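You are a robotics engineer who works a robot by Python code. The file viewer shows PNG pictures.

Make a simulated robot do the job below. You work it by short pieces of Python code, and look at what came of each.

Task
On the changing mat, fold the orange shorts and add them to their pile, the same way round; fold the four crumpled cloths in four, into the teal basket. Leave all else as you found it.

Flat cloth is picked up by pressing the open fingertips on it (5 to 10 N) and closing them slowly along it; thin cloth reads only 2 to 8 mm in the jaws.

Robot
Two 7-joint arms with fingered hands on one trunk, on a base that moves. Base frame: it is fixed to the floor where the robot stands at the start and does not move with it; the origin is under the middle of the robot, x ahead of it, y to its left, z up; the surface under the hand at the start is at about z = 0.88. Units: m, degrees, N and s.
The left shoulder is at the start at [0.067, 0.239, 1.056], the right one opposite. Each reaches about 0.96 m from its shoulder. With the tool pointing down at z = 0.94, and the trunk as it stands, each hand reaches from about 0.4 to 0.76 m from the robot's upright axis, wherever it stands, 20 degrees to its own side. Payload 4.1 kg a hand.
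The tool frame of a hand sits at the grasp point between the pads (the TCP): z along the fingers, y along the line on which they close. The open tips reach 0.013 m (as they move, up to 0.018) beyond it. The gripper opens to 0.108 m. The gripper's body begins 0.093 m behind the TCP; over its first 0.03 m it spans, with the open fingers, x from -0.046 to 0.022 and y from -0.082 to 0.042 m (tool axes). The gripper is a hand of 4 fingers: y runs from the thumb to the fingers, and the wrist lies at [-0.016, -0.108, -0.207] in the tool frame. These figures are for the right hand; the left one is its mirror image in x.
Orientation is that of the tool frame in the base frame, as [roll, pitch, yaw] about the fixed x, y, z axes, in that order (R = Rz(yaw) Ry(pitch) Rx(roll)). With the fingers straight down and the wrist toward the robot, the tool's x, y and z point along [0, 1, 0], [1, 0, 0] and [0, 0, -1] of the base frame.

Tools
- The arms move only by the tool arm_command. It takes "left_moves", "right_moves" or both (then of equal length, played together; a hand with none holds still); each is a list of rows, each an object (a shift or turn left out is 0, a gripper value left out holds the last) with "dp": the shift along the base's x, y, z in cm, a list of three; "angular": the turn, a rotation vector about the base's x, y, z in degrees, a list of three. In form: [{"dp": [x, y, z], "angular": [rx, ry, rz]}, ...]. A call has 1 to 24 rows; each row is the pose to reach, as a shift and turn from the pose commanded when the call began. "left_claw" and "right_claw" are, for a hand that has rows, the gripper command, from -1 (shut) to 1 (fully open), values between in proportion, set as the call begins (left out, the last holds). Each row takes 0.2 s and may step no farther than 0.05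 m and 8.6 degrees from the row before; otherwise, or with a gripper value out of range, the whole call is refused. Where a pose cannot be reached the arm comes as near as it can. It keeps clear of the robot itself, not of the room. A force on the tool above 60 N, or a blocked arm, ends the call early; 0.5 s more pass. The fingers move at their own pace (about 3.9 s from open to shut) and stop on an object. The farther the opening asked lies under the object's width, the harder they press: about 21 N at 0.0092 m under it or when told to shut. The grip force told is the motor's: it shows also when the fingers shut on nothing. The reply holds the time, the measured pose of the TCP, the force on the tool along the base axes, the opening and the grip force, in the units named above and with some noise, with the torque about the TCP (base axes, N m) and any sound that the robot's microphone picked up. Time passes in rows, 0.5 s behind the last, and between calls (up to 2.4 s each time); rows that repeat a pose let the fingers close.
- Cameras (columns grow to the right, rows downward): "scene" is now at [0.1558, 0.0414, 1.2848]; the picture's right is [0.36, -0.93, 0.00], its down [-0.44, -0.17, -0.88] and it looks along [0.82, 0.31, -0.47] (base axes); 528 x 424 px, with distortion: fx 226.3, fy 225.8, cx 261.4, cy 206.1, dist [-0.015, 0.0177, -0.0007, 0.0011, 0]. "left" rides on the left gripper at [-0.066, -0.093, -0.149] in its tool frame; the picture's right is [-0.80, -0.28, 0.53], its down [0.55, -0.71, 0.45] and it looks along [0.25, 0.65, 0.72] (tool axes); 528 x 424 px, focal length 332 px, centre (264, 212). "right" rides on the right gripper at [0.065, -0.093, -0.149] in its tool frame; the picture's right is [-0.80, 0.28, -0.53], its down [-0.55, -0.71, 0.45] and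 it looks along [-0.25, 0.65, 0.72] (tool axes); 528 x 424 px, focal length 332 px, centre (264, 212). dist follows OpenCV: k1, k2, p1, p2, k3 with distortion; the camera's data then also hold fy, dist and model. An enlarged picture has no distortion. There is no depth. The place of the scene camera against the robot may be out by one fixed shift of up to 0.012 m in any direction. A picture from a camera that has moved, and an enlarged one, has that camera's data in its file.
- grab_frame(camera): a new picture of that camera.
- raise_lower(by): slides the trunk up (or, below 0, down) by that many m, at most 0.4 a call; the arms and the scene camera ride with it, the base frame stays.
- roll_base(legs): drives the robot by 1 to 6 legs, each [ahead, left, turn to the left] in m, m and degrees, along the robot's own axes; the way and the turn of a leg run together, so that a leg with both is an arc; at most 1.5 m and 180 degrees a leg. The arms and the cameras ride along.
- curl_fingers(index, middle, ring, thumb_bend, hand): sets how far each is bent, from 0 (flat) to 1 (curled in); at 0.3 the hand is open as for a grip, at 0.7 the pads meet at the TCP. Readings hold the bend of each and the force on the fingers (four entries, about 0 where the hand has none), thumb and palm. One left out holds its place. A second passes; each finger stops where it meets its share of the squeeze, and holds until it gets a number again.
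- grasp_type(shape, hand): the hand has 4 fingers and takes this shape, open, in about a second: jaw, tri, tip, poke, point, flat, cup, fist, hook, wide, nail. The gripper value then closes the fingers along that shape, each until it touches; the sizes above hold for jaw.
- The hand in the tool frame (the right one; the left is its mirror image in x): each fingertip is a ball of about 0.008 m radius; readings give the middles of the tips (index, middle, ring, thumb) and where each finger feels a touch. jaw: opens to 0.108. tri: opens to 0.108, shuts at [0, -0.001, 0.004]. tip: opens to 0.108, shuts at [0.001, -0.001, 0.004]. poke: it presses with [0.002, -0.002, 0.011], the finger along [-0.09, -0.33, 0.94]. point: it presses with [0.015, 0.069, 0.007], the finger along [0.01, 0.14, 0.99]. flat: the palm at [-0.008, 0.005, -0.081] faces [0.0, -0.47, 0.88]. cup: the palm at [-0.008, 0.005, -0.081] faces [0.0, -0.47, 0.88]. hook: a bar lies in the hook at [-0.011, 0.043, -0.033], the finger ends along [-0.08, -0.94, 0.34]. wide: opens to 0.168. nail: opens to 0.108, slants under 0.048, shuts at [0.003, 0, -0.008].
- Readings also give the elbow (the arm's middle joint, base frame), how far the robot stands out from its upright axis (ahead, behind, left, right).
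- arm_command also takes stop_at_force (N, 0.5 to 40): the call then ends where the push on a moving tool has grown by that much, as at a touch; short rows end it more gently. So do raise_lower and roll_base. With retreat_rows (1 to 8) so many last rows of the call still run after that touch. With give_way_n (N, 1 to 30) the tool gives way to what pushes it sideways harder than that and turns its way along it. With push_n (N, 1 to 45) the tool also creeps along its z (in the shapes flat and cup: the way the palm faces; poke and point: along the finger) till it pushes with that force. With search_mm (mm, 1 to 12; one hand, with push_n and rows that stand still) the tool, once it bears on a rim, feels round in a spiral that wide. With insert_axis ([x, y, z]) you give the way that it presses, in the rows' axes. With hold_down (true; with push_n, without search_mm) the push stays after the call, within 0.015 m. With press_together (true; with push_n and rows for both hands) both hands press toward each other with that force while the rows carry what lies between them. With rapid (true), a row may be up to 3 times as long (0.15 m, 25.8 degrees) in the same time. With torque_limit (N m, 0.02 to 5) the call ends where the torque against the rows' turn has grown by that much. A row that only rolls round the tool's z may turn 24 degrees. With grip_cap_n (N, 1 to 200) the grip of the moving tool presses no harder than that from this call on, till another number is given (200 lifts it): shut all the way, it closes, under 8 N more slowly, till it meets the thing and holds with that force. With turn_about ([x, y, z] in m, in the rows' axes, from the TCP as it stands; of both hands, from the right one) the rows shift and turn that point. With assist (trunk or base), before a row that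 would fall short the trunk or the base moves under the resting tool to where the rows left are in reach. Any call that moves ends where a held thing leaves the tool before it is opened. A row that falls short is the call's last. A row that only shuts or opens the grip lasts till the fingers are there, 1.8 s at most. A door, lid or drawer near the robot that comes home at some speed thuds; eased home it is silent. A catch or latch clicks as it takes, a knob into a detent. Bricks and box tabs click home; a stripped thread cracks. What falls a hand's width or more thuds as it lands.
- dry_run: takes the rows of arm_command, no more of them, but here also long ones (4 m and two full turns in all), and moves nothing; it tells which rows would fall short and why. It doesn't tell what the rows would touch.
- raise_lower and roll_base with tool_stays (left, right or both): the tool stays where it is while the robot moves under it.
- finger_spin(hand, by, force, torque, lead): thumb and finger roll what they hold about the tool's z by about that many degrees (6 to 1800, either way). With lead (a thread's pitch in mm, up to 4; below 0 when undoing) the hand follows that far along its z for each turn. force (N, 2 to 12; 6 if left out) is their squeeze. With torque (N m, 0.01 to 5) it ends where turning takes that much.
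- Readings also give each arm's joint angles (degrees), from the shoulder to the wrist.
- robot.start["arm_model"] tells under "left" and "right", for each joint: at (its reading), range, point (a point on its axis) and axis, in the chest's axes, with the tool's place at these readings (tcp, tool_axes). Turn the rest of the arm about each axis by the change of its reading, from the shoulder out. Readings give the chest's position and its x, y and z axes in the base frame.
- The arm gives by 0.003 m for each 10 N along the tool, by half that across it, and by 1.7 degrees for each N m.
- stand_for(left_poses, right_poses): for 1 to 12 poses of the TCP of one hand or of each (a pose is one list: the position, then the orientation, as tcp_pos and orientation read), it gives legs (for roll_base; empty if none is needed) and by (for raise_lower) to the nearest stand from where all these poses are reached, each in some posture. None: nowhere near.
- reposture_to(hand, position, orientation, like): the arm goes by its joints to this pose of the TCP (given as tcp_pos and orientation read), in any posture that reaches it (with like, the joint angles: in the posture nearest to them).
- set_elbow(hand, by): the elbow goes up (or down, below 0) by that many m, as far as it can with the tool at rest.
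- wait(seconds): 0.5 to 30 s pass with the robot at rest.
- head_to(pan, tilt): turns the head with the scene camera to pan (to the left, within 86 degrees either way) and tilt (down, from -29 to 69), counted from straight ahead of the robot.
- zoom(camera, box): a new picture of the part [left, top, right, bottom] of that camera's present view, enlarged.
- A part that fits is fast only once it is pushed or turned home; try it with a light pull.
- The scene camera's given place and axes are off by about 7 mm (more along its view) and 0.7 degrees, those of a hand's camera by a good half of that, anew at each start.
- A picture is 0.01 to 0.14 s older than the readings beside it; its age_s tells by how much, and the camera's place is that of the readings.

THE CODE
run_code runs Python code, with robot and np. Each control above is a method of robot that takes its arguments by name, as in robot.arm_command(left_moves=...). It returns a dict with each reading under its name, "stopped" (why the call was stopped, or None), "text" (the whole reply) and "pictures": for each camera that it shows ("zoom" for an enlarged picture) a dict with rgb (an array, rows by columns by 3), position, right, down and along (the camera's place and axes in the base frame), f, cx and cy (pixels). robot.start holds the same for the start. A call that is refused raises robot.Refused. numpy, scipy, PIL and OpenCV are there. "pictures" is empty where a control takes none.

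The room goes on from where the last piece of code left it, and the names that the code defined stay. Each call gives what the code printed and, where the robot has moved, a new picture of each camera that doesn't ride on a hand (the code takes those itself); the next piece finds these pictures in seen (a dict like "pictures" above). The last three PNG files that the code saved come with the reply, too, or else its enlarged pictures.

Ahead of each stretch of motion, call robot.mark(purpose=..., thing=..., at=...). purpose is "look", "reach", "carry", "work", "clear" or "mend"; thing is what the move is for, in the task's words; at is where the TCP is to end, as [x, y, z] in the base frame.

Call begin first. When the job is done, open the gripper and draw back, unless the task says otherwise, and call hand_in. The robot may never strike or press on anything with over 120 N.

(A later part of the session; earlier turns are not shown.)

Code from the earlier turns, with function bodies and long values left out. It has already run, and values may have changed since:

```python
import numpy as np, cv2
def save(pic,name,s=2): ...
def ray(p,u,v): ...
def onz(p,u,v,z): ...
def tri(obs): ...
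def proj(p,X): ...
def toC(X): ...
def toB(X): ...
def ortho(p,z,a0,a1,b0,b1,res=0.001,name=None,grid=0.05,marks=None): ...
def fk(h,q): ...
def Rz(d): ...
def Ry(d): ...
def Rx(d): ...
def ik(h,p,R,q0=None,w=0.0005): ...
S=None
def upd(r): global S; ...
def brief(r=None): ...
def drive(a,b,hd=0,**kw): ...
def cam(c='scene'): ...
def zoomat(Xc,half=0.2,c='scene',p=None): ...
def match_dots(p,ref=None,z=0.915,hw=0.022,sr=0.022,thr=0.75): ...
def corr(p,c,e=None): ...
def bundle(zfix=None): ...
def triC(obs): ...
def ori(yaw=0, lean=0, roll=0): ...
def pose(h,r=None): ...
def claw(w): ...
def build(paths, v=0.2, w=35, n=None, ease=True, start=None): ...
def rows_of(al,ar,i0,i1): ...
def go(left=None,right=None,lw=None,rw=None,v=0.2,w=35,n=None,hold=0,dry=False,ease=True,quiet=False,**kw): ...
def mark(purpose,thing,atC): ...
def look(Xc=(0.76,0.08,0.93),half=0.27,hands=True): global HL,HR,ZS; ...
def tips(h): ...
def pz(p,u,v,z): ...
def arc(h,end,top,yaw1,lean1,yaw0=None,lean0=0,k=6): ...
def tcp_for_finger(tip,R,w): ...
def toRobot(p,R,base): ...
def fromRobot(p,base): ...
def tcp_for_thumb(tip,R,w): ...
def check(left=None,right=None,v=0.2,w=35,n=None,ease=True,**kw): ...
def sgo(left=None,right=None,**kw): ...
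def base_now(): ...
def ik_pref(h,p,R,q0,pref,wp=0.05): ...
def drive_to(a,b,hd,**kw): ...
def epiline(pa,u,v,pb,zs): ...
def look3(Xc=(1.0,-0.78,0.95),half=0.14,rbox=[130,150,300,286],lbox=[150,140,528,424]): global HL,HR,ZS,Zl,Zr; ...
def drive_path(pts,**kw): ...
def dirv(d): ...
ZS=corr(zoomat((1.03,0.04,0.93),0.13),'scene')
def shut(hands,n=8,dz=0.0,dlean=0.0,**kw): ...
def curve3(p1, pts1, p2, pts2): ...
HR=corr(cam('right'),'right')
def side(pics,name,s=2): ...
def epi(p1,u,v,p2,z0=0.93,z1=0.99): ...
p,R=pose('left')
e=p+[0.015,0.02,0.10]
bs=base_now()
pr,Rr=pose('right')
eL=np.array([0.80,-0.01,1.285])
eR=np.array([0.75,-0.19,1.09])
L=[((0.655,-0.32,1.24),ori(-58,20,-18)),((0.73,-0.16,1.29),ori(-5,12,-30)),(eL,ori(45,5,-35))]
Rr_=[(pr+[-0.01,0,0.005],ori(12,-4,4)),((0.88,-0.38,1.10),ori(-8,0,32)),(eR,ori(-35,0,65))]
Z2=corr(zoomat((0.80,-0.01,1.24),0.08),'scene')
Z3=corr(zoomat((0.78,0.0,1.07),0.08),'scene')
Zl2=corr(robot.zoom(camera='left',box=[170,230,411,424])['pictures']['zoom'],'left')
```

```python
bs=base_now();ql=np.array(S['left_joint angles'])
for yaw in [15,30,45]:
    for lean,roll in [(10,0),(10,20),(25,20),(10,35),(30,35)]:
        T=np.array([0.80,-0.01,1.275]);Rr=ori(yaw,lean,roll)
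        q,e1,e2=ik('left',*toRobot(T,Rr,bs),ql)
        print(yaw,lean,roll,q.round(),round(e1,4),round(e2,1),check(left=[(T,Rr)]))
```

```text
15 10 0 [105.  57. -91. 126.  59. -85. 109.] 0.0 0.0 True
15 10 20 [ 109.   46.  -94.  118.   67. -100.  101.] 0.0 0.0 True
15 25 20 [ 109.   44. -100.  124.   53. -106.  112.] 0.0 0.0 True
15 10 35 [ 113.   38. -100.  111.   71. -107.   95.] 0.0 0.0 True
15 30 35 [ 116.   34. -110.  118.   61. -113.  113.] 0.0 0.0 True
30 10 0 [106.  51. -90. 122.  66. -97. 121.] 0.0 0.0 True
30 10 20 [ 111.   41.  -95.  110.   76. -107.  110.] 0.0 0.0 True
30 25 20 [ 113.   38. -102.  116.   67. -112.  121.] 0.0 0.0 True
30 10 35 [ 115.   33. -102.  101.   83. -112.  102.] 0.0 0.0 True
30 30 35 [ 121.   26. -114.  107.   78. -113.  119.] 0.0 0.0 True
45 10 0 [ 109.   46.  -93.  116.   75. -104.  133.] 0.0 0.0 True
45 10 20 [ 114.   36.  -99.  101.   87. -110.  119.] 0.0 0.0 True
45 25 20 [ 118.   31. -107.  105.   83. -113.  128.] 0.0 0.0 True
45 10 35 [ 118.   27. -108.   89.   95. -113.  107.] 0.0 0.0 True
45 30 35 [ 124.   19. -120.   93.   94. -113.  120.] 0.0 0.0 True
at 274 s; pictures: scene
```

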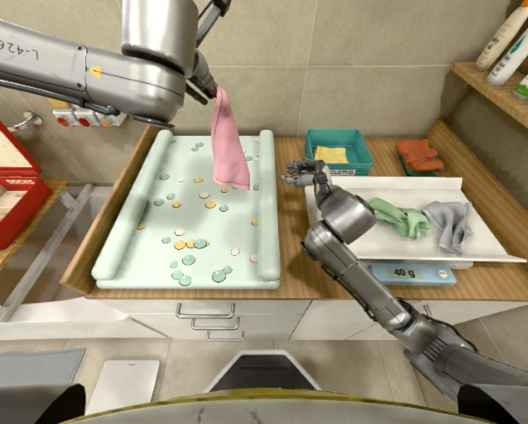

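```python
eL=np.array([0.80,0.0,1.28])
mark('work','pink cloth',eL)
sgo([(eL,ori(45,10,30))],w=32)
print(toC(S['left_elbow']))
look((0.80,-0.02,1.10),0.2)
```

```text
L C=[ 0.8    -0.0009  1.2801] rpy=[ 30.  -10.4  44.8] F=[-1.2  1.3 -0.2] w=0.0000 g=20.4 ff=[0.0, 0.1, 0.0, 0.1, 0.0, 0.0] q=[ 126   29 -116   95  100 -102  111]
R C=[ 0.7498 -0.1895  1.0909] rpy=[ 64.8   0.  -35.3] F=[-3.1  0.2  2.9] w=0.0186 g=0.1 ff=[0.1, 0.1, 0.1, 0.0, 0.0, 0.0] q=[ 12  20 -38 128 -16 -64 112]
base C=[ 0.1619 -0.1271] hd=0.3 chest z=1.335 out=[0.7, 0.29, 0.3, 0.42] t=277.4
[0.5655 0.0878 1.583 ]
at 278 s; pictures: scene, a.png, b.png, c.png
```

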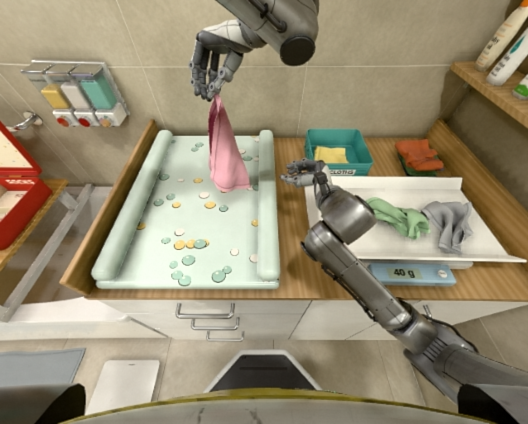

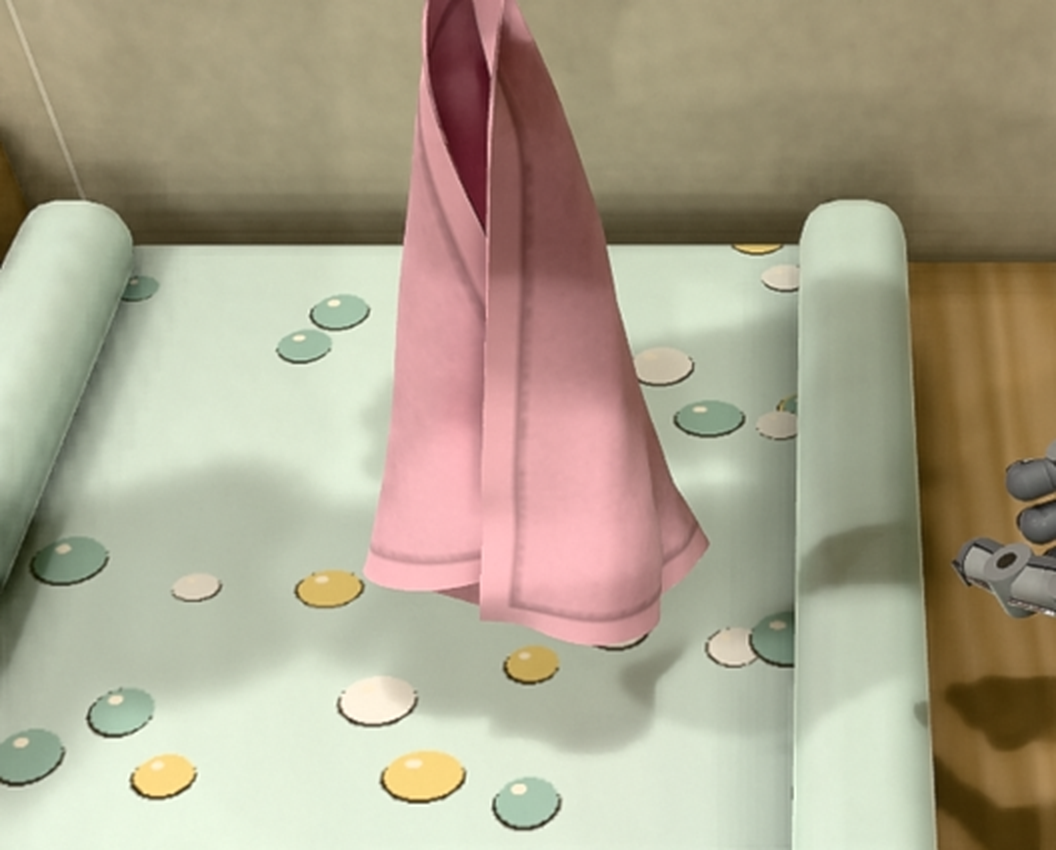

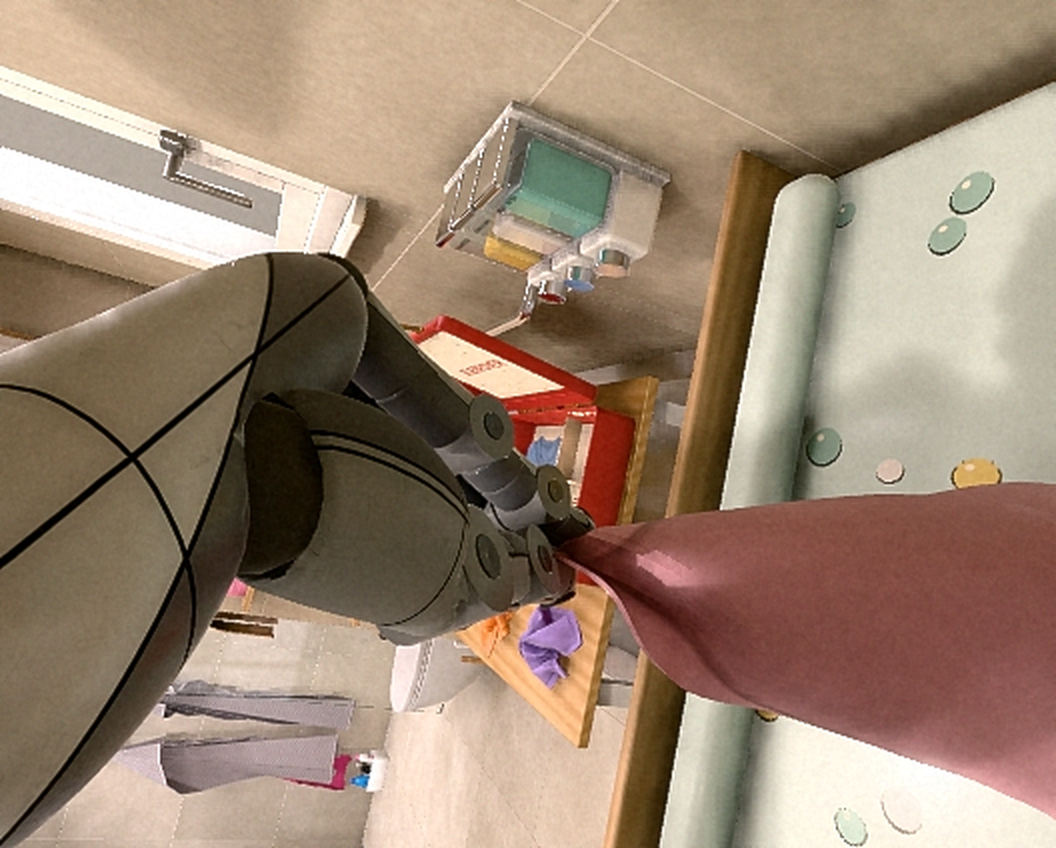

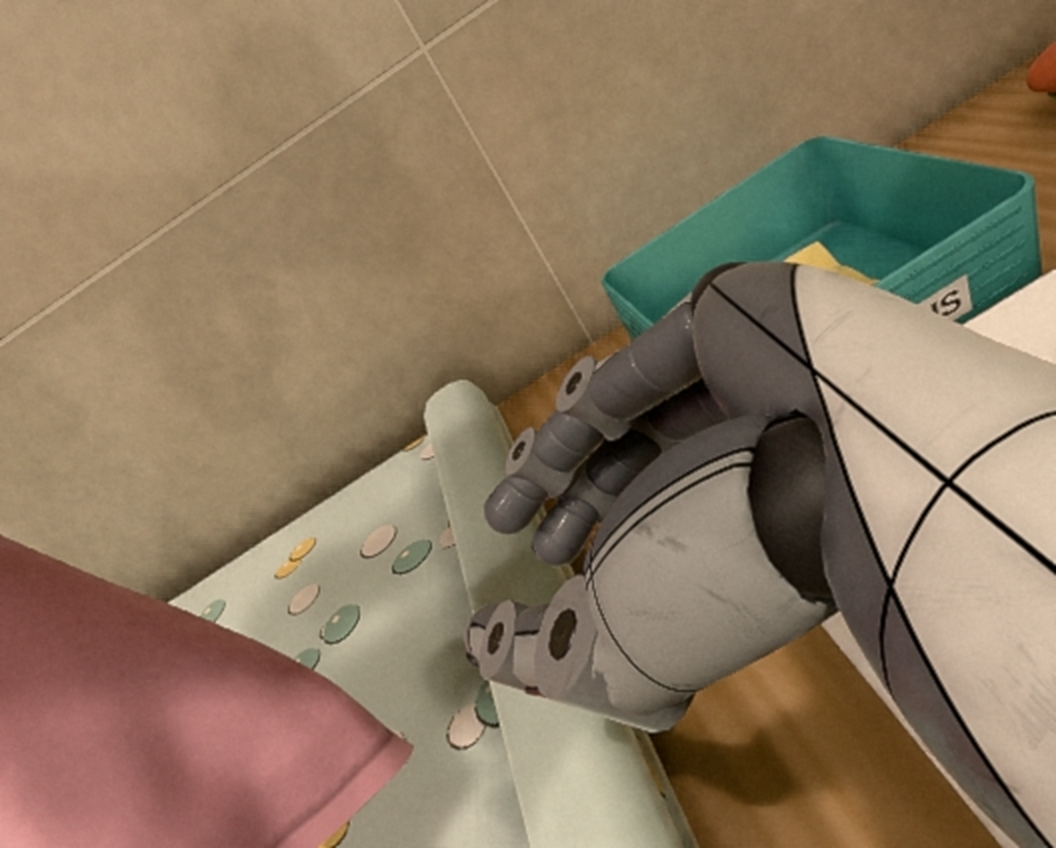

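```python
bs=base_now();ql=np.array(S['left_joint angles'])
for yaw in [80,100,120]:
    for lean,roll in [(-15,25),(-30,25),(-15,5)]:
      for T in [np.array([0.78,0.0,1.28])]:
        Rr=ori(yaw,lean,roll)
        q,e1,e2=ik('left',*toRobot(T,Rr,bs),ql)
        print(yaw,lean,roll,q.round(),round(e1,4),round(e2,1),check(left=[(T,Rr)]))
```

```text
80 -15 25 [ 115.   38.  -99.   80.  121. -110.  126.] 0.0 0.0 True
80 -30 25 [ 107.   44.  -86.   81.  121. -109.  124.] 0.0 0.0 True
80 -15 5 [ 125.   45. -109.   98.  118.  -89.  142.] 0.0 0.0 True
100 -15 25 [ 117.   37. -105.   74.  133. -109.  139.] 0.0 0.0 True
100 -30 25 [ 108.   47.  -89.   81.  129. -105.  141.] 0.0 0.0 True
100 -15 5 [ 131.   39. -121.   92.  132.  -86.  152.] 0.0 0.0 True
120 -15 25 [ 120.   37. -113.   71.  146. -105.  152.] 0.0 0.0 True
120 -30 25 [ 117.   48. -104.   83.  141.  -94.  154.] 0.0 0.0 True
120 -15 5 [ 133.   34. -127.   86.  145.  -86.  163.] 0.0 0.0 True
at 283 s; pictures: scene
```

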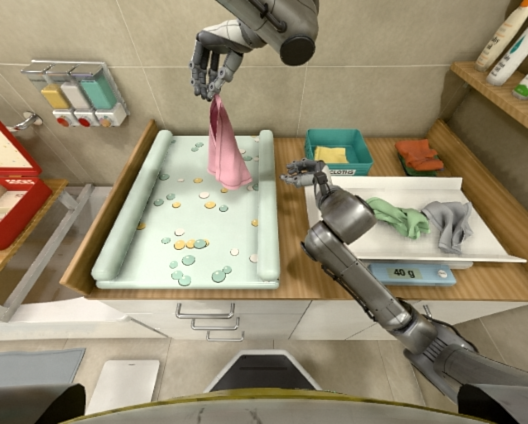

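```python
eL=np.array([0.79,-0.01,1.285])
mark('work','pink cloth',eL)
sgo([(eL,ori(122,-14,22))],w=30)
print(toC(S['left_elbow']))
look((0.80,-0.02,1.10),0.16)
```

```text
L C=[ 0.7909 -0.0086  1.2847] rpy=[ 22.2  14.  122.3] F=[-1.6  2.1  1.2] w=0.0000 g=21.0 ff=[0.1, 0.1, 0.1, 0.1, 0.1, 0.0] q=[ 122   34 -116   69  148 -104  155]
R C=[ 0.7496 -0.1896  1.0907] rpy=[ 64.7   0.  -35.3] F=[-2.9 -0.2  2.4] w=0.0186 g=0.0 ff=[0.0, 0.0, 0.1, 0.0, 0.0, 0.1] q=[ 11  20 -38 128 -16 -64 112]
base C=[ 0.1619 -0.1271] hd=0.3 chest z=1.335 out=[0.79, 0.29, 0.34, 0.42] t=286.7
[0.5723 0.1312 1.573 ]
at 288 s; pictures: scene, a.png, b.png, c.png
```

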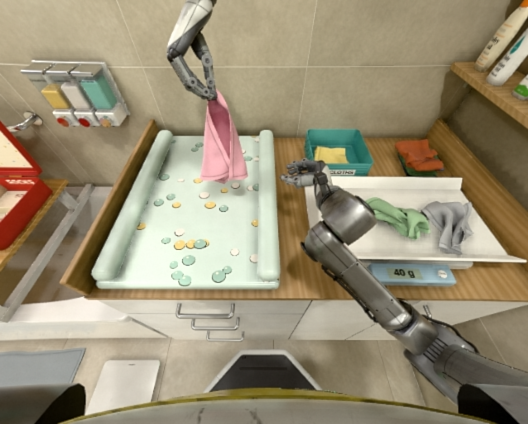

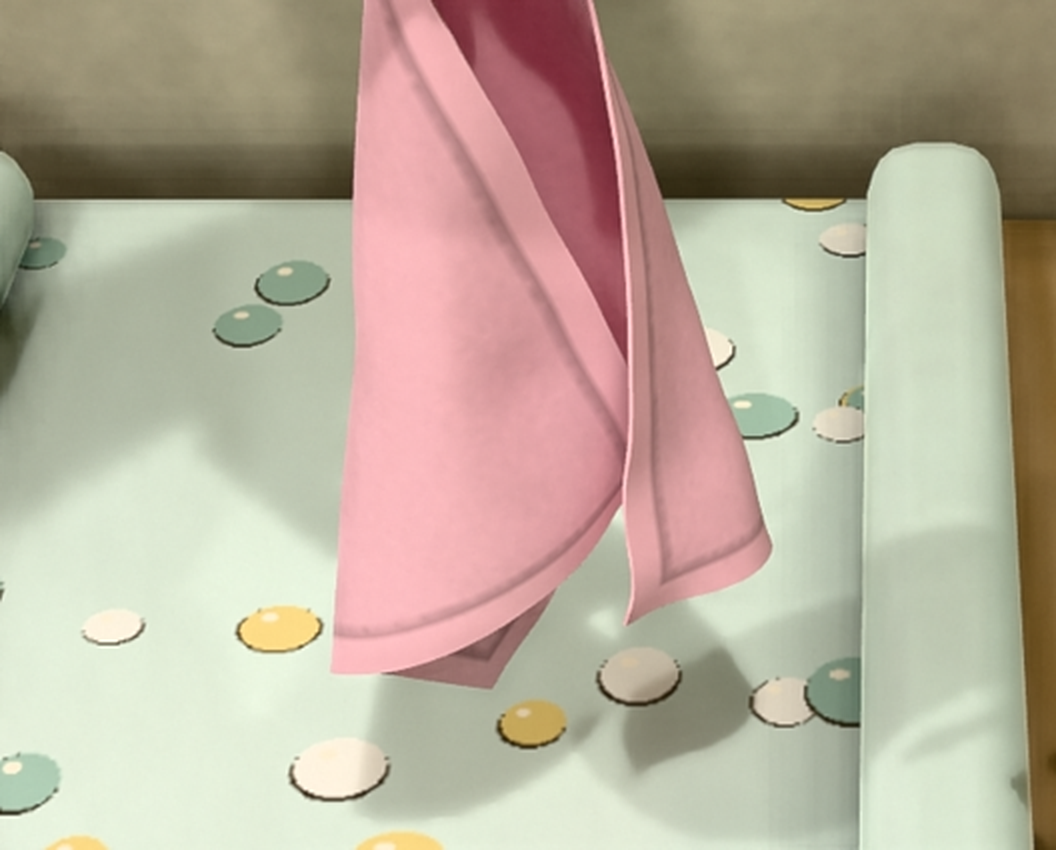

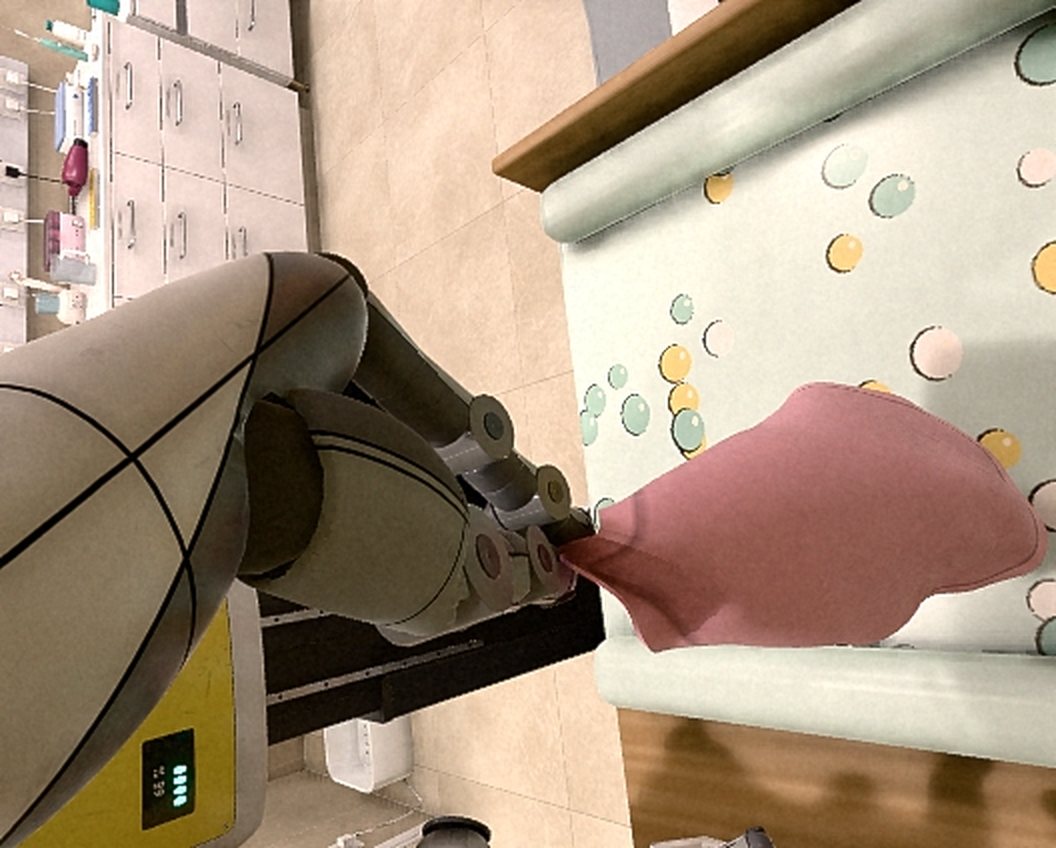

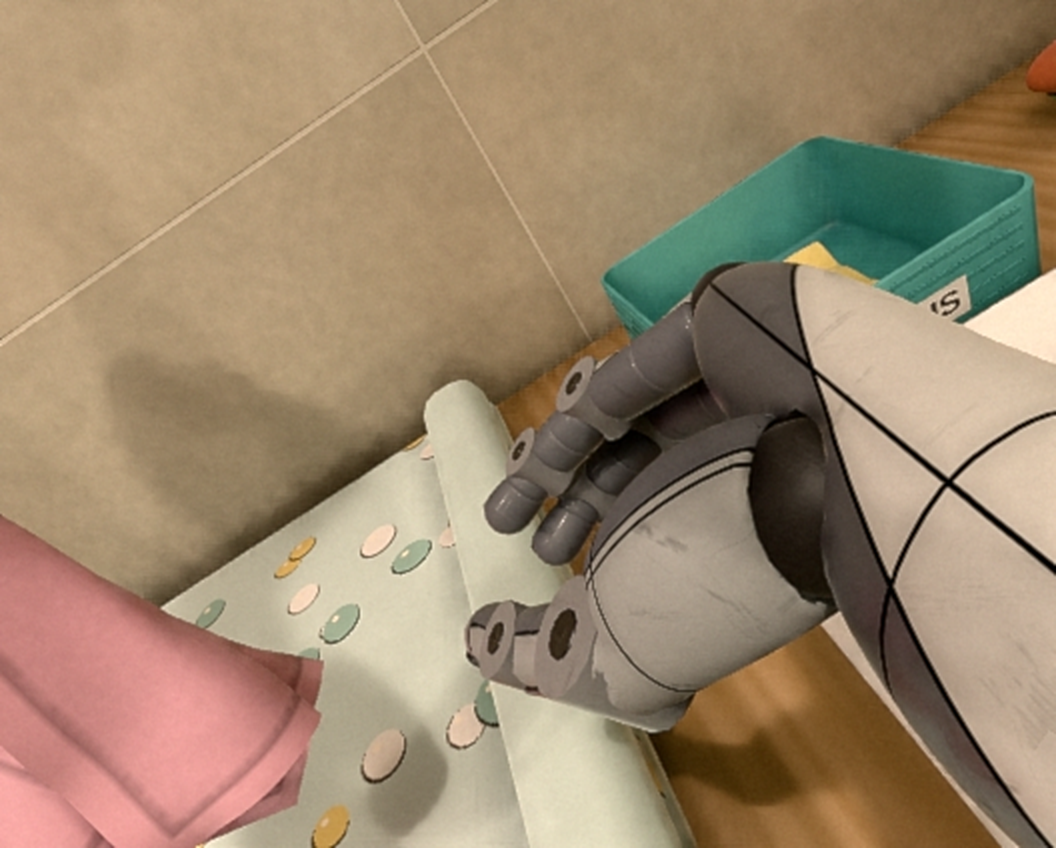

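```python
look((0.78,-0.03,1.08),0.1)
Zr=corr(robot.zoom(camera='right',box=[0,264,199,424])['pictures']['zoom'],'right');save(Zr,'c.png')
```

```text
at 292 s; pictures: a.png, b.png, c.png
```

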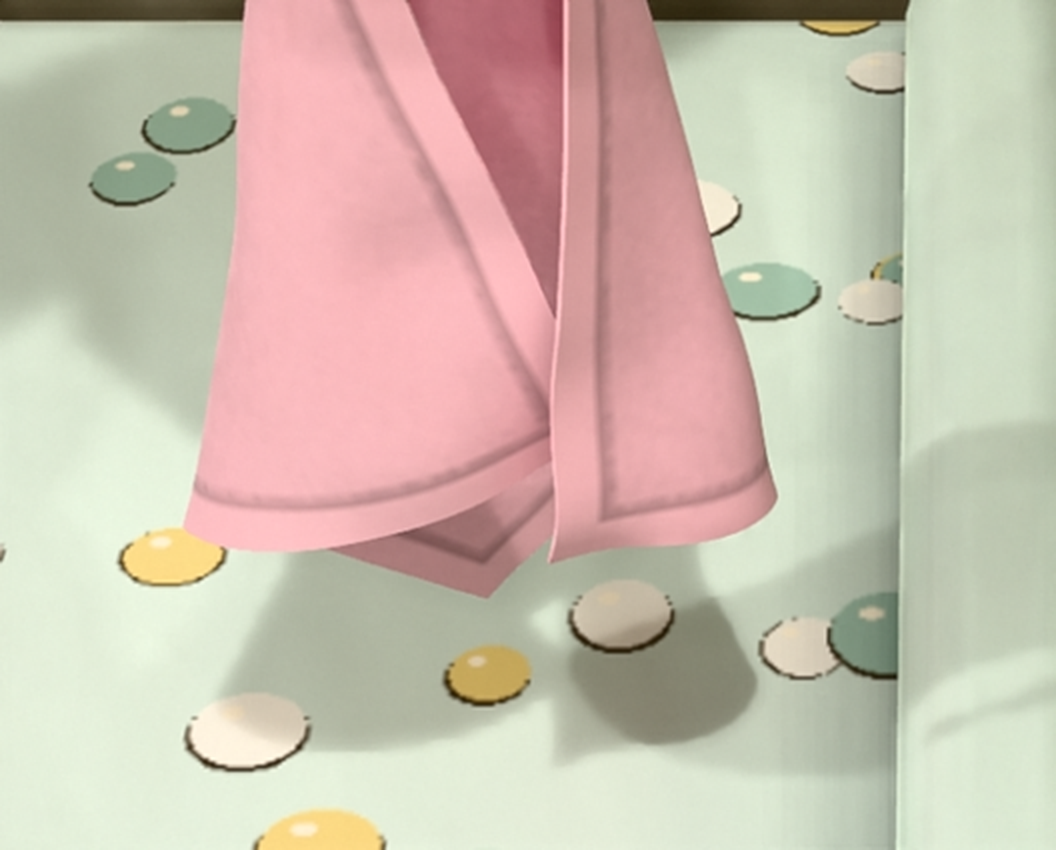

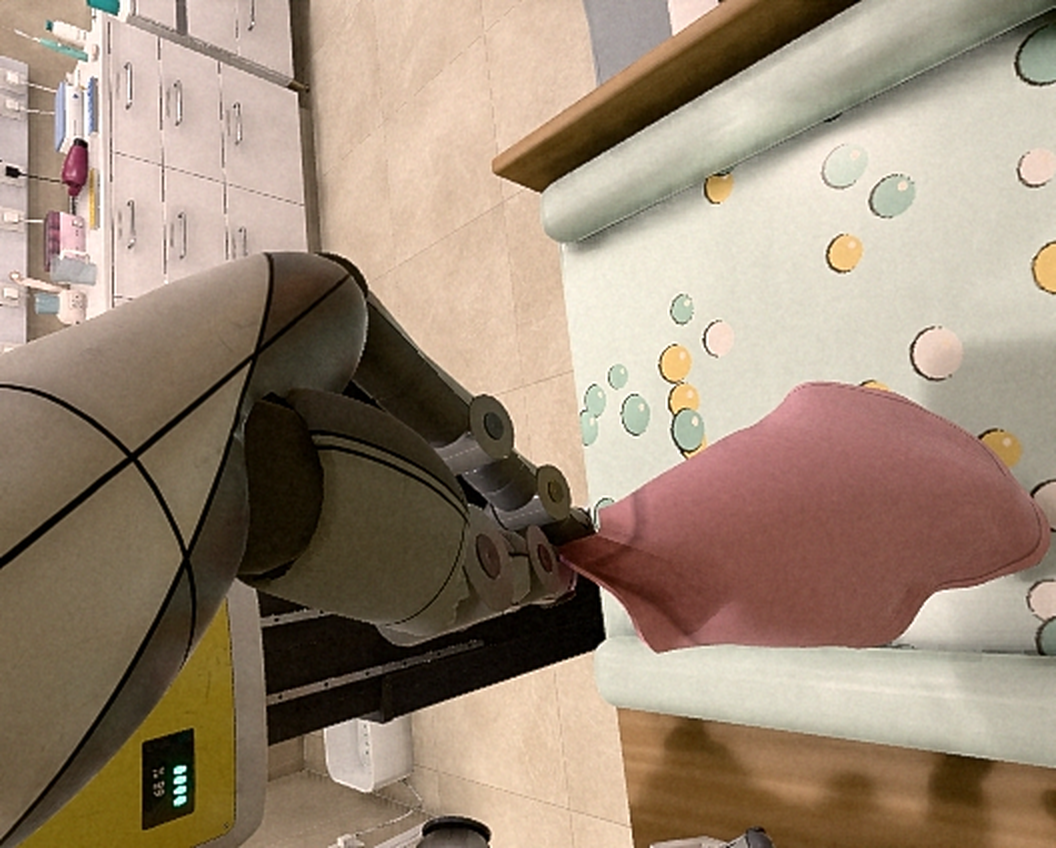

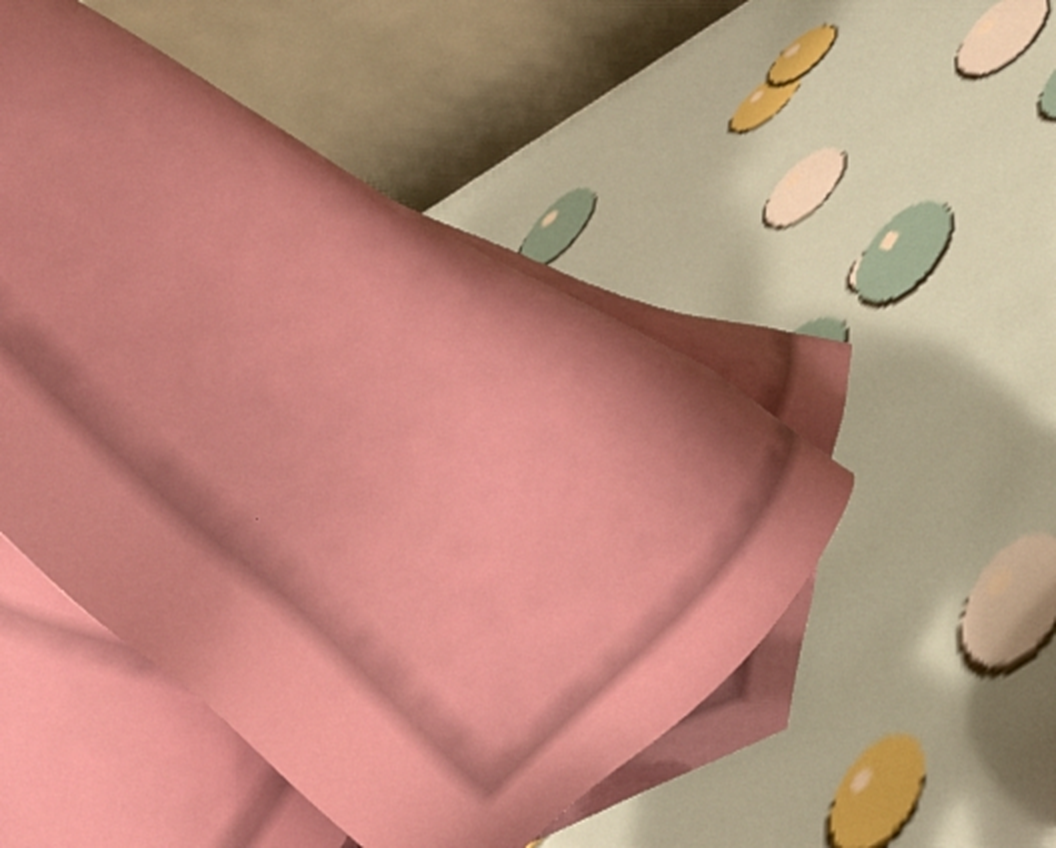

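```python
def settle(Xc,half=0.1,tmax=20,thr=0.6):
    t=0;prev=None
    while t<tmax:
        a=zoomat(Xc,half)['rgb'].astype(float)
        upd(robot.wait(seconds=0.7));t+=0.7
        b=zoomat(Xc,half)['rgb'].astype(float)
        d=cv2.GaussianBlur(np.abs(cv2.GaussianBlur(a,(5,5),0)-cv2.GaussianBlur(b,(5,5),0)).max(2),(3,3),0)
        f=(d>25).mean()*100;print(round(f,2),end=' ')
        if f<thr: 
            if prev is not None and prev<thr: break
        prev=f
    print('t',S['t'])
settle((0.78,-0.03,1.08))
ZS=corr(zoomat((0.78,-0.03,1.08),0.1),'scene');save(ZS,'a.png')
Zr=corr(robot.zoom(camera='right',box=[0,264,199,424])['pictures']['zoom'],'right');save(Zr,'c.png')
```

```text
14.04 14.16 13.25 8.68 6.08 0.24 3.04 5.45 6.69 5.29 6.88 5.06 4.32 3.21 0.23 0.39 t 315.2
at 316 s; pictures: scene, a.png, c.png
```

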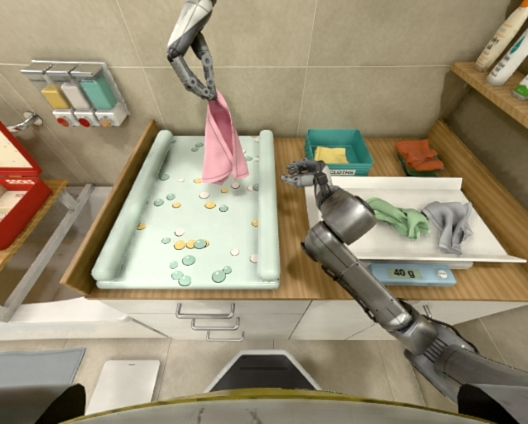

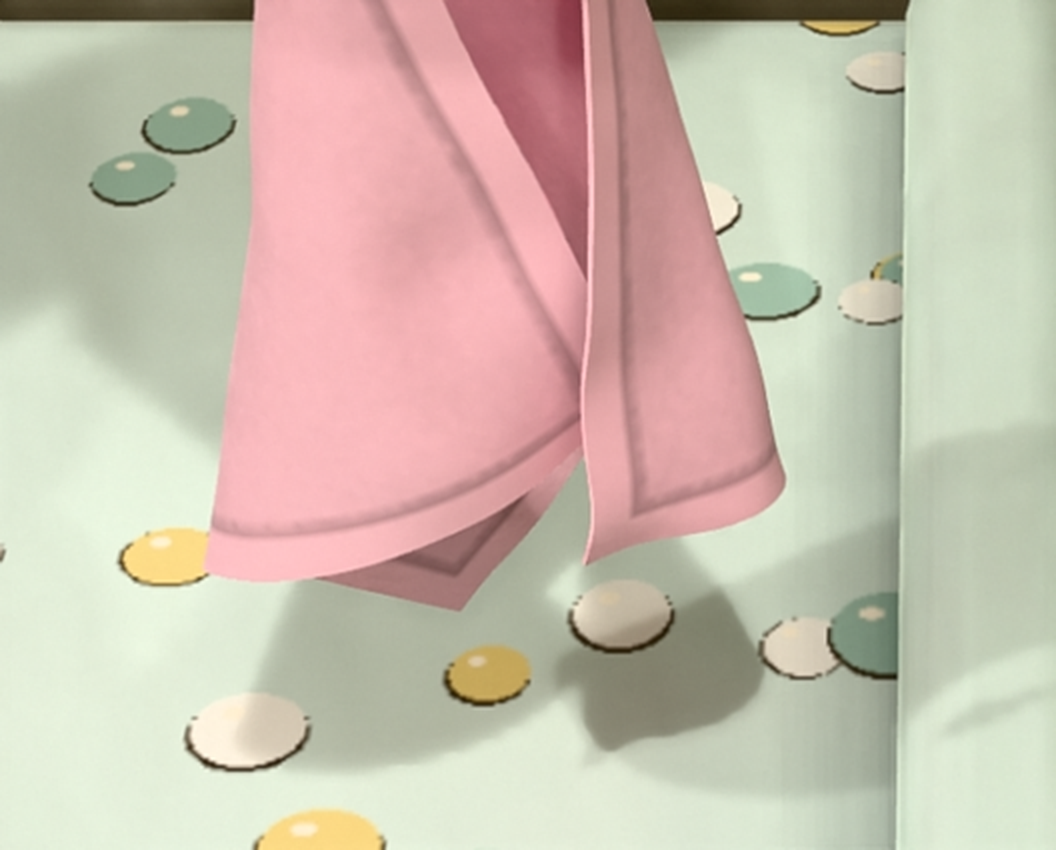

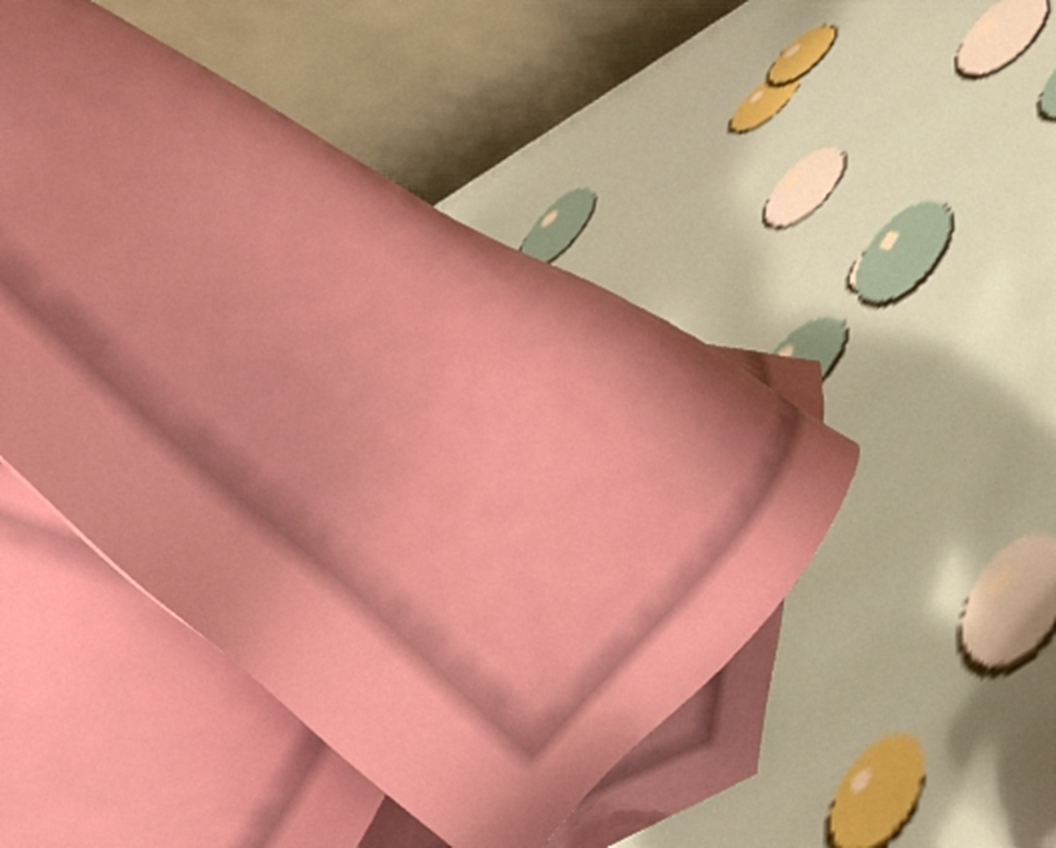

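```python
print('in',triC([(ZS,635,516),(Zr,538,758)]),'C',triC([(ZS,460,610),(Zr,757,772)]))
print('vertical edge');E=curve3(ZS,[(590,500),(583,420),(587,330),(589,240)],Zr,[(453,848),(385,795),(300,720),(220,650),(100,555),(0,460)])
print('bottom edge');F=curve3(ZS,[(610,553),(640,543),(690,537),(750,520)],Zr,[(545,848),(580,805),(630,750),(720,670),(783,602),(830,535),(860,450)])
print('D flap bottom', [pz(ZS,575,462,z) for z in (1.03,1.05,1.07)])
```

```text
in (array([ 0.7646, -0.0478,  1.0606]), array([0.0009, 0.0009])) C (array([0.84 , 0.018, 0.948]), array([0.0013, 0.0013]))
vertical edge
(590, 500) [390. 799.] (array([ 0.7586, -0.0388,  1.0729]), array([0., 0.]))
(583, 420) [266. 690.] (array([ 0.7641, -0.0388,  1.0929]), array([0., 0.]))
(587, 330) [114. 566.] (array([ 0.7668, -0.042 ,  1.1173]), array([0., 0.]))
(589, 240) [  0. 460.] (array([ 0.7722, -0.0434,  1.1356]), array([0.0019, 0.0019]))
bottom edge
(610, 553) [606. 776.] (array([ 0.7737, -0.0391,  1.0401]), array([0., 0.]))
(640, 543) [679. 706.] (array([ 0.783 , -0.0454,  1.0342]), array([0., 0.]))
(690, 537) [721. 669.] (array([ 0.7786, -0.0586,  1.0407]), array([0., 0.]))
(750, 520) [794. 586.] (array([ 0.7816, -0.0735,  1.0437]), array([0., 0.]))
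D flap bottom [array([ 0.8167, -0.0257,  1.03  ]), array([ 0.7956, -0.0297,  1.05  ]), array([ 0.7744, -0.0336,  1.07  ])]
at 316 s; pictures: none, as the robot has not moved
```

```python
T=np.array([0.768,-0.043,1.066])
for az in [-25,-15,-5,5]:
    for roll in [50,60,70]:
        Rr=ori(az-90,0,roll)
        print(az,roll,check(right=[(T-Rr[:,2]*0.05,Rr),(T,Rr)]))
```

```text
DRY 14 rows: right hand would fall short: row 7, 8, 9, 10, 11, 12, 13, 14 (row 7: the arm would meet the robot's body; short by 0.003 m and 2.0 degrees; another posture of the arm reaches the last pose; with assist the robot looks for a place from which the rows are in reach)
-25 50 False
DRY 14 rows: right hand would fall short: row 7, 8, 9, 10, 11, 12, 13, 14 (row 7: the arm would meet the robot's body; short by 0.004 m and 3.0 degrees; no clear posture reaches the last pose from here; it does with the base 0.071 m ahead and 0.071 to the left; it does with the tool turned by [1.0, 15.0, 0.0] degrees about the base axes; with assist the robot looks for a place from which the rows are in reach)
-25 60 False
DRY 14 rows: right hand would fall short: row 8, 9, 10, 11, 12, 13, 14 (row 8: the arm would meet the robot's body; short by 0.005 m and 4.0 degrees; no clear posture reaches the last pose from here; it does with the base -0.071 m ahead and 0.071 to the left; it does with the tool turned by [4.0, 10.0, 10.0] degrees about the base axes; with assist the robot looks for a place from which the rows are in reach)
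-25 70 False
DRY 13 rows: right hand would fall short: row 8, 9, 10, 11, 12, 13 (row 8: the arm would meet the robot's body; short by 0.01 m and 8.0 degrees; another posture of the arm reaches the last pose; with assist the robot looks for a place from which the rows are in reach)
-15 50 False
DRY 13 rows: right hand would fall short: row 7, 8, 9, 10, 11, 12, 13 (row 7: the arm would meet the robot's body; short by 0.003 m and 2.0 degrees; the last pose is in reach with the trunk moved by -0.05 m; with assist the robot looks for a place from which the rows are in reach)
-15 60 False
DRY 13 rows: right hand would fall short: row 9, 10, 11, 12, 13 (row 9: the arm would meet the robot's body; short by 0.007 m and 8.0 degrees; no clear posture reaches the last pose from here; it does with the base 0.071 m ahead and 0.071 to the left and the trunk moved by -0.3; it does with the tool turned by [10.0, 1.0, 28.0] degrees about the base axes; with assist the robot looks for a place from which the rows are in reach)
-15 70 False
DRY 12 rows: right hand would fall short: row 8, 9, 10, 11, 12 (row 8: the arm would meet the robot's body; short by 0.009 m and 7.0 degrees; another posture of the arm reaches the last pose; with assist the robot looks for a place from which the rows are in reach)
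-5 50 False
DRY 11 rows: right hand would fall short: row 7, 8, 9, 10, 11 (row 7: the arm would meet the robot's body; short by 0.009 m and 6.0 degrees; the last pose is in reach with the trunk moved by -0.1 m; with assist the robot looks for a place from which the rows are in reach)
-5 60 False
DRY 11 rows: right hand would fall short: row 8, 9, 10, 11 (row 8: the arm would meet the robot's body; short by 0.003 m and 3.0 degrees; the last pose is in reach with the trunk moved by -0.2 m; with assist the robot looks for a place from which the rows are in reach)
-5 70 False
DRY 10 rows: right hand would fall short: row 7, 8, 9, 10 (row 7: the arm would meet the robot's body; short by 0.005 m and 3.0 degrees; the last pose is in reach with the trunk moved by -0.1 m; with assist the robot looks for a place from which the rows are in reach)
5 50 False
DRY 10 rows: right hand would fall short: row 8, 9 (row 8: the arm would meet the robot's body; short by 0.006 m and 6.0 degrees; the last pose is in reach with the trunk moved by 0.05 m; with assist the robot looks for a place from which the rows are in reach)
5 60 False
5 70 True
at 316 s; pictures: scene
```

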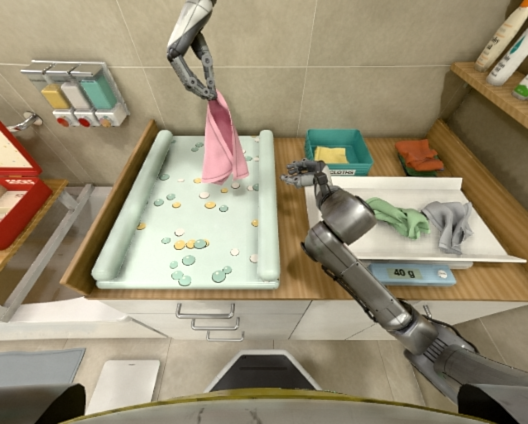

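```python
g=np.array([0.774,-0.039,1.068])
for az in [5,8,12,16]:
    RR=ori(az-90,0,72)
    P=[((0.735,-0.115,1.083),ori(-58,0,70)),((0.738,-0.048,1.072),ori(az-87,0,72)),(g,RR)]
    ok=check(right=P);print(az,ok)
    if ok: break
```

```text
5 True
at 316 s; pictures: scene
```

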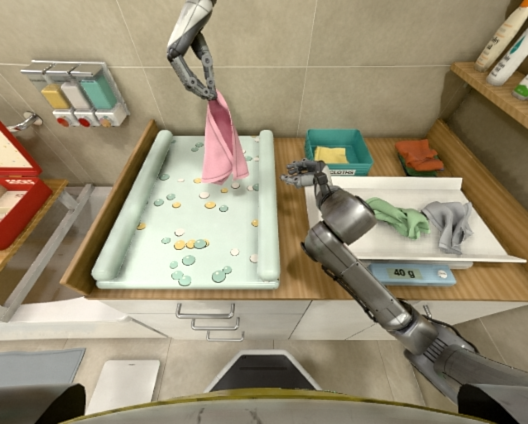

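```python
mark('reach','pink cloth',g)
go(right=P,rw=0.04,v=0.08,w=25)
print(tips('right'),toC(S['right_elbow']))
ZS=corr(zoomat((0.78,-0.03,1.08),0.1),'scene');save(ZS,'a.png')
Zr=corr(robot.zoom(camera='right',box=[120,170,380,379])['pictures']['zoom'],'right');save(Zr,'c.png')
```

```text
L C=[ 0.7904 -0.0076  1.2847] rpy=[ 22.3  14.  122.2] F=[-1.1  1.3 -0.4] w=0.0000 g=21.1 ff=[0.0, 0.0, 0.0, 0.1, 0.0, 0.0] q=[ 123   34 -116   69  148 -105  155]
R C=[ 0.7745 -0.0376  1.0673] rpy=[ 72.   -0.3 -85.1] F=[-1.8  1.5  1.2] w=0.0369 g=0.1 ff=[0.1, 0.0, 0.0, 0.0, 0.0, 0.0] q=[  41   -6  -68   79  -41 -115  170]
base C=[ 0.1619 -0.1271] hd=0.3 chest z=1.334 out=[0.79, 0.29, 0.34, 0.31] t=320.6
[[ 0.783  -0.064   1.075 ]
 [ 0.7774 -0.0644  1.0564]
 [ 0.7696 -0.0658  1.0402]
 [ 0.7744 -0.0096  1.0636]] [ 0.4782 -0.2651  1.05  ]
at 321 s; pictures: scene, a.png, c.png
```

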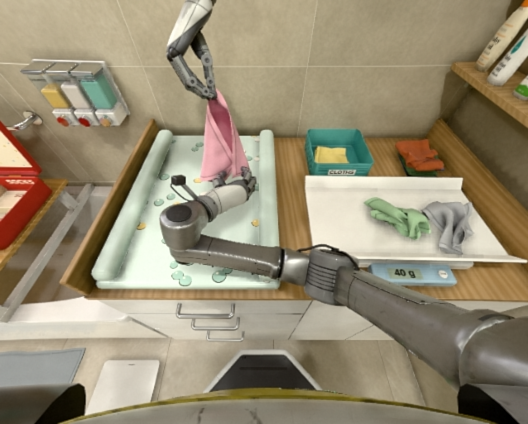

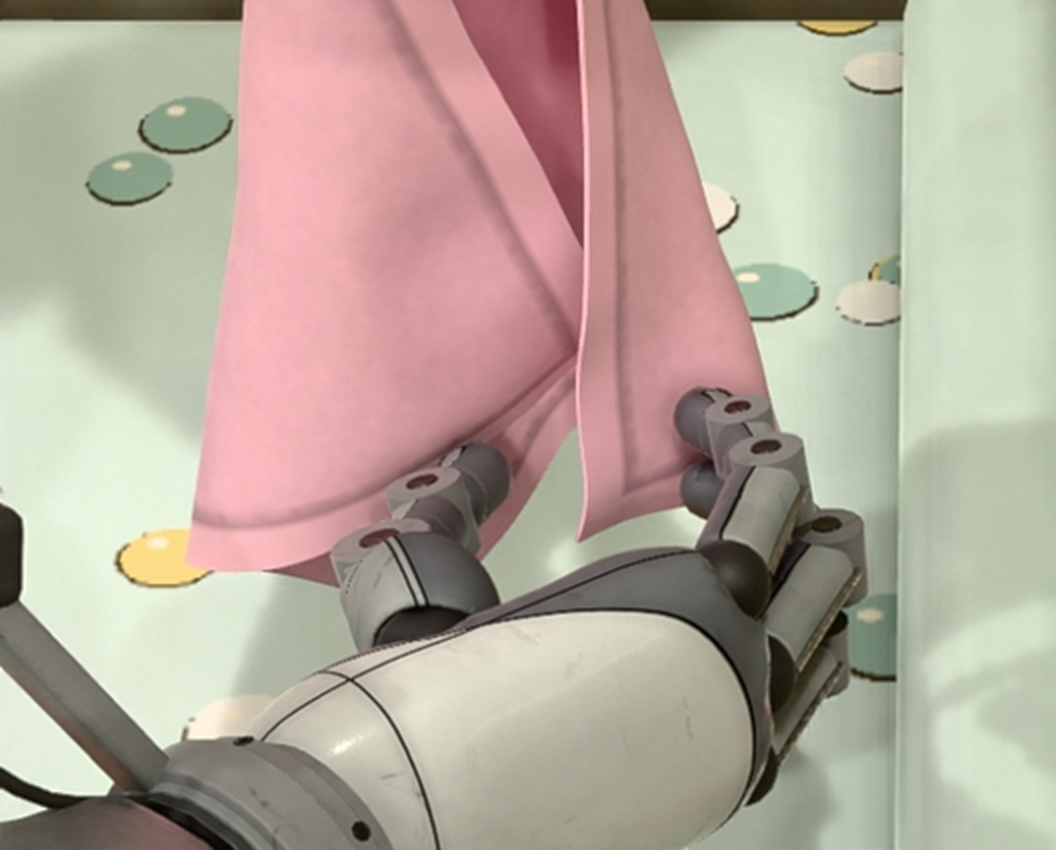

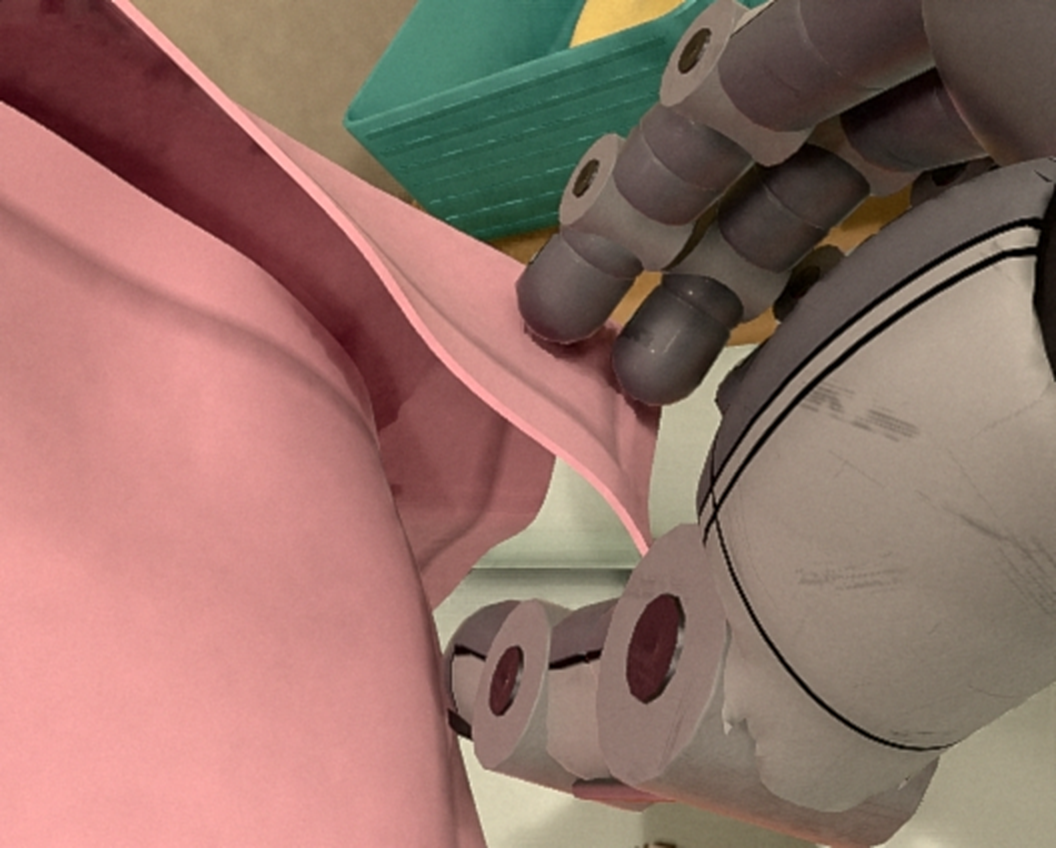

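```python
print('in',triC([(ZS,624,496),(Zr,618,462)]),'B',triC([(ZS,580,542),(Zr,650,556)]))
E=curve3(ZS,[(583,490),(578,430),(580,360),(585,280)],Zr,[(650,556),(610,495),(555,452),(470,380),(420,325),(375,255),(300,175),(200,80),(115,0)])
```

```text
in (array([ 0.7758, -0.0441,  1.0574]), array([0.0001, 0.0001])) B (array([ 0.7698, -0.0331,  1.0493]), array([0.0009, 0.0009]))
(583, 490) [594. 483.] (array([ 0.7703, -0.0354,  1.0649]), array([0., 0.]))
(578, 430) [507. 411.] (array([ 0.773 , -0.0357,  1.0816]), array([0., 0.]))
(580, 360) [409. 307.] (array([ 0.7751, -0.038 ,  1.1012]), array([0., 0.]))
(585, 280) [295. 171.] (array([ 0.7758, -0.0414,  1.1239]), array([0., 0.]))
at 321 s; pictures: none, as the robot has not moved
```

```python
p,R=pose('right')
sgo(right=[(p+[0.002,-0.018,0],R)],rw=0,n=7,hold=2,ease=False)
print(tips('right'))
ZS=corr(zoomat((0.78,-0.05,1.08),0.06),'scene');save(ZS,'a.png')
Zr=corr(robot.zoom(camera='right',box=[160,190,360,351])['pictures']['zoom'],'right');save(Zr,'c.png')
```

```text
L C=[ 0.7905 -0.0077  1.2847] rpy=[ 22.3  14.  122.2] F=[-1.2  1.2 -0.5] w=0.0000 g=20.8 ff=[0.0, 0.0, 0.1, 0.1, 0.1, 0.0] q=[ 123   34 -116   69  148 -105  155]
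R C=[ 0.7768 -0.0565  1.0673] rpy=[ 72.   -0.2 -85.1] F=[-2.9  1.1  0.3] w=0.0000 g=21.3 ff=[0.0, 0.1, 0.0, 0.0, 0.0, 0.0] q=[  41   -3  -68   82  -41 -116  169]
base C=[ 0.1619 -0.1271] hd=0.3 chest z=1.334 out=[0.79, 0.29, 0.34, 0.31] t=324.7
[[ 0.784  -0.0588  1.0742]
 [ 0.7766 -0.0564  1.0543]
 [ 0.7679 -0.0572  1.0419]
 [ 0.781  -0.0507  1.0682]]
at 326 s; pictures: scene, a.png, c.png
```

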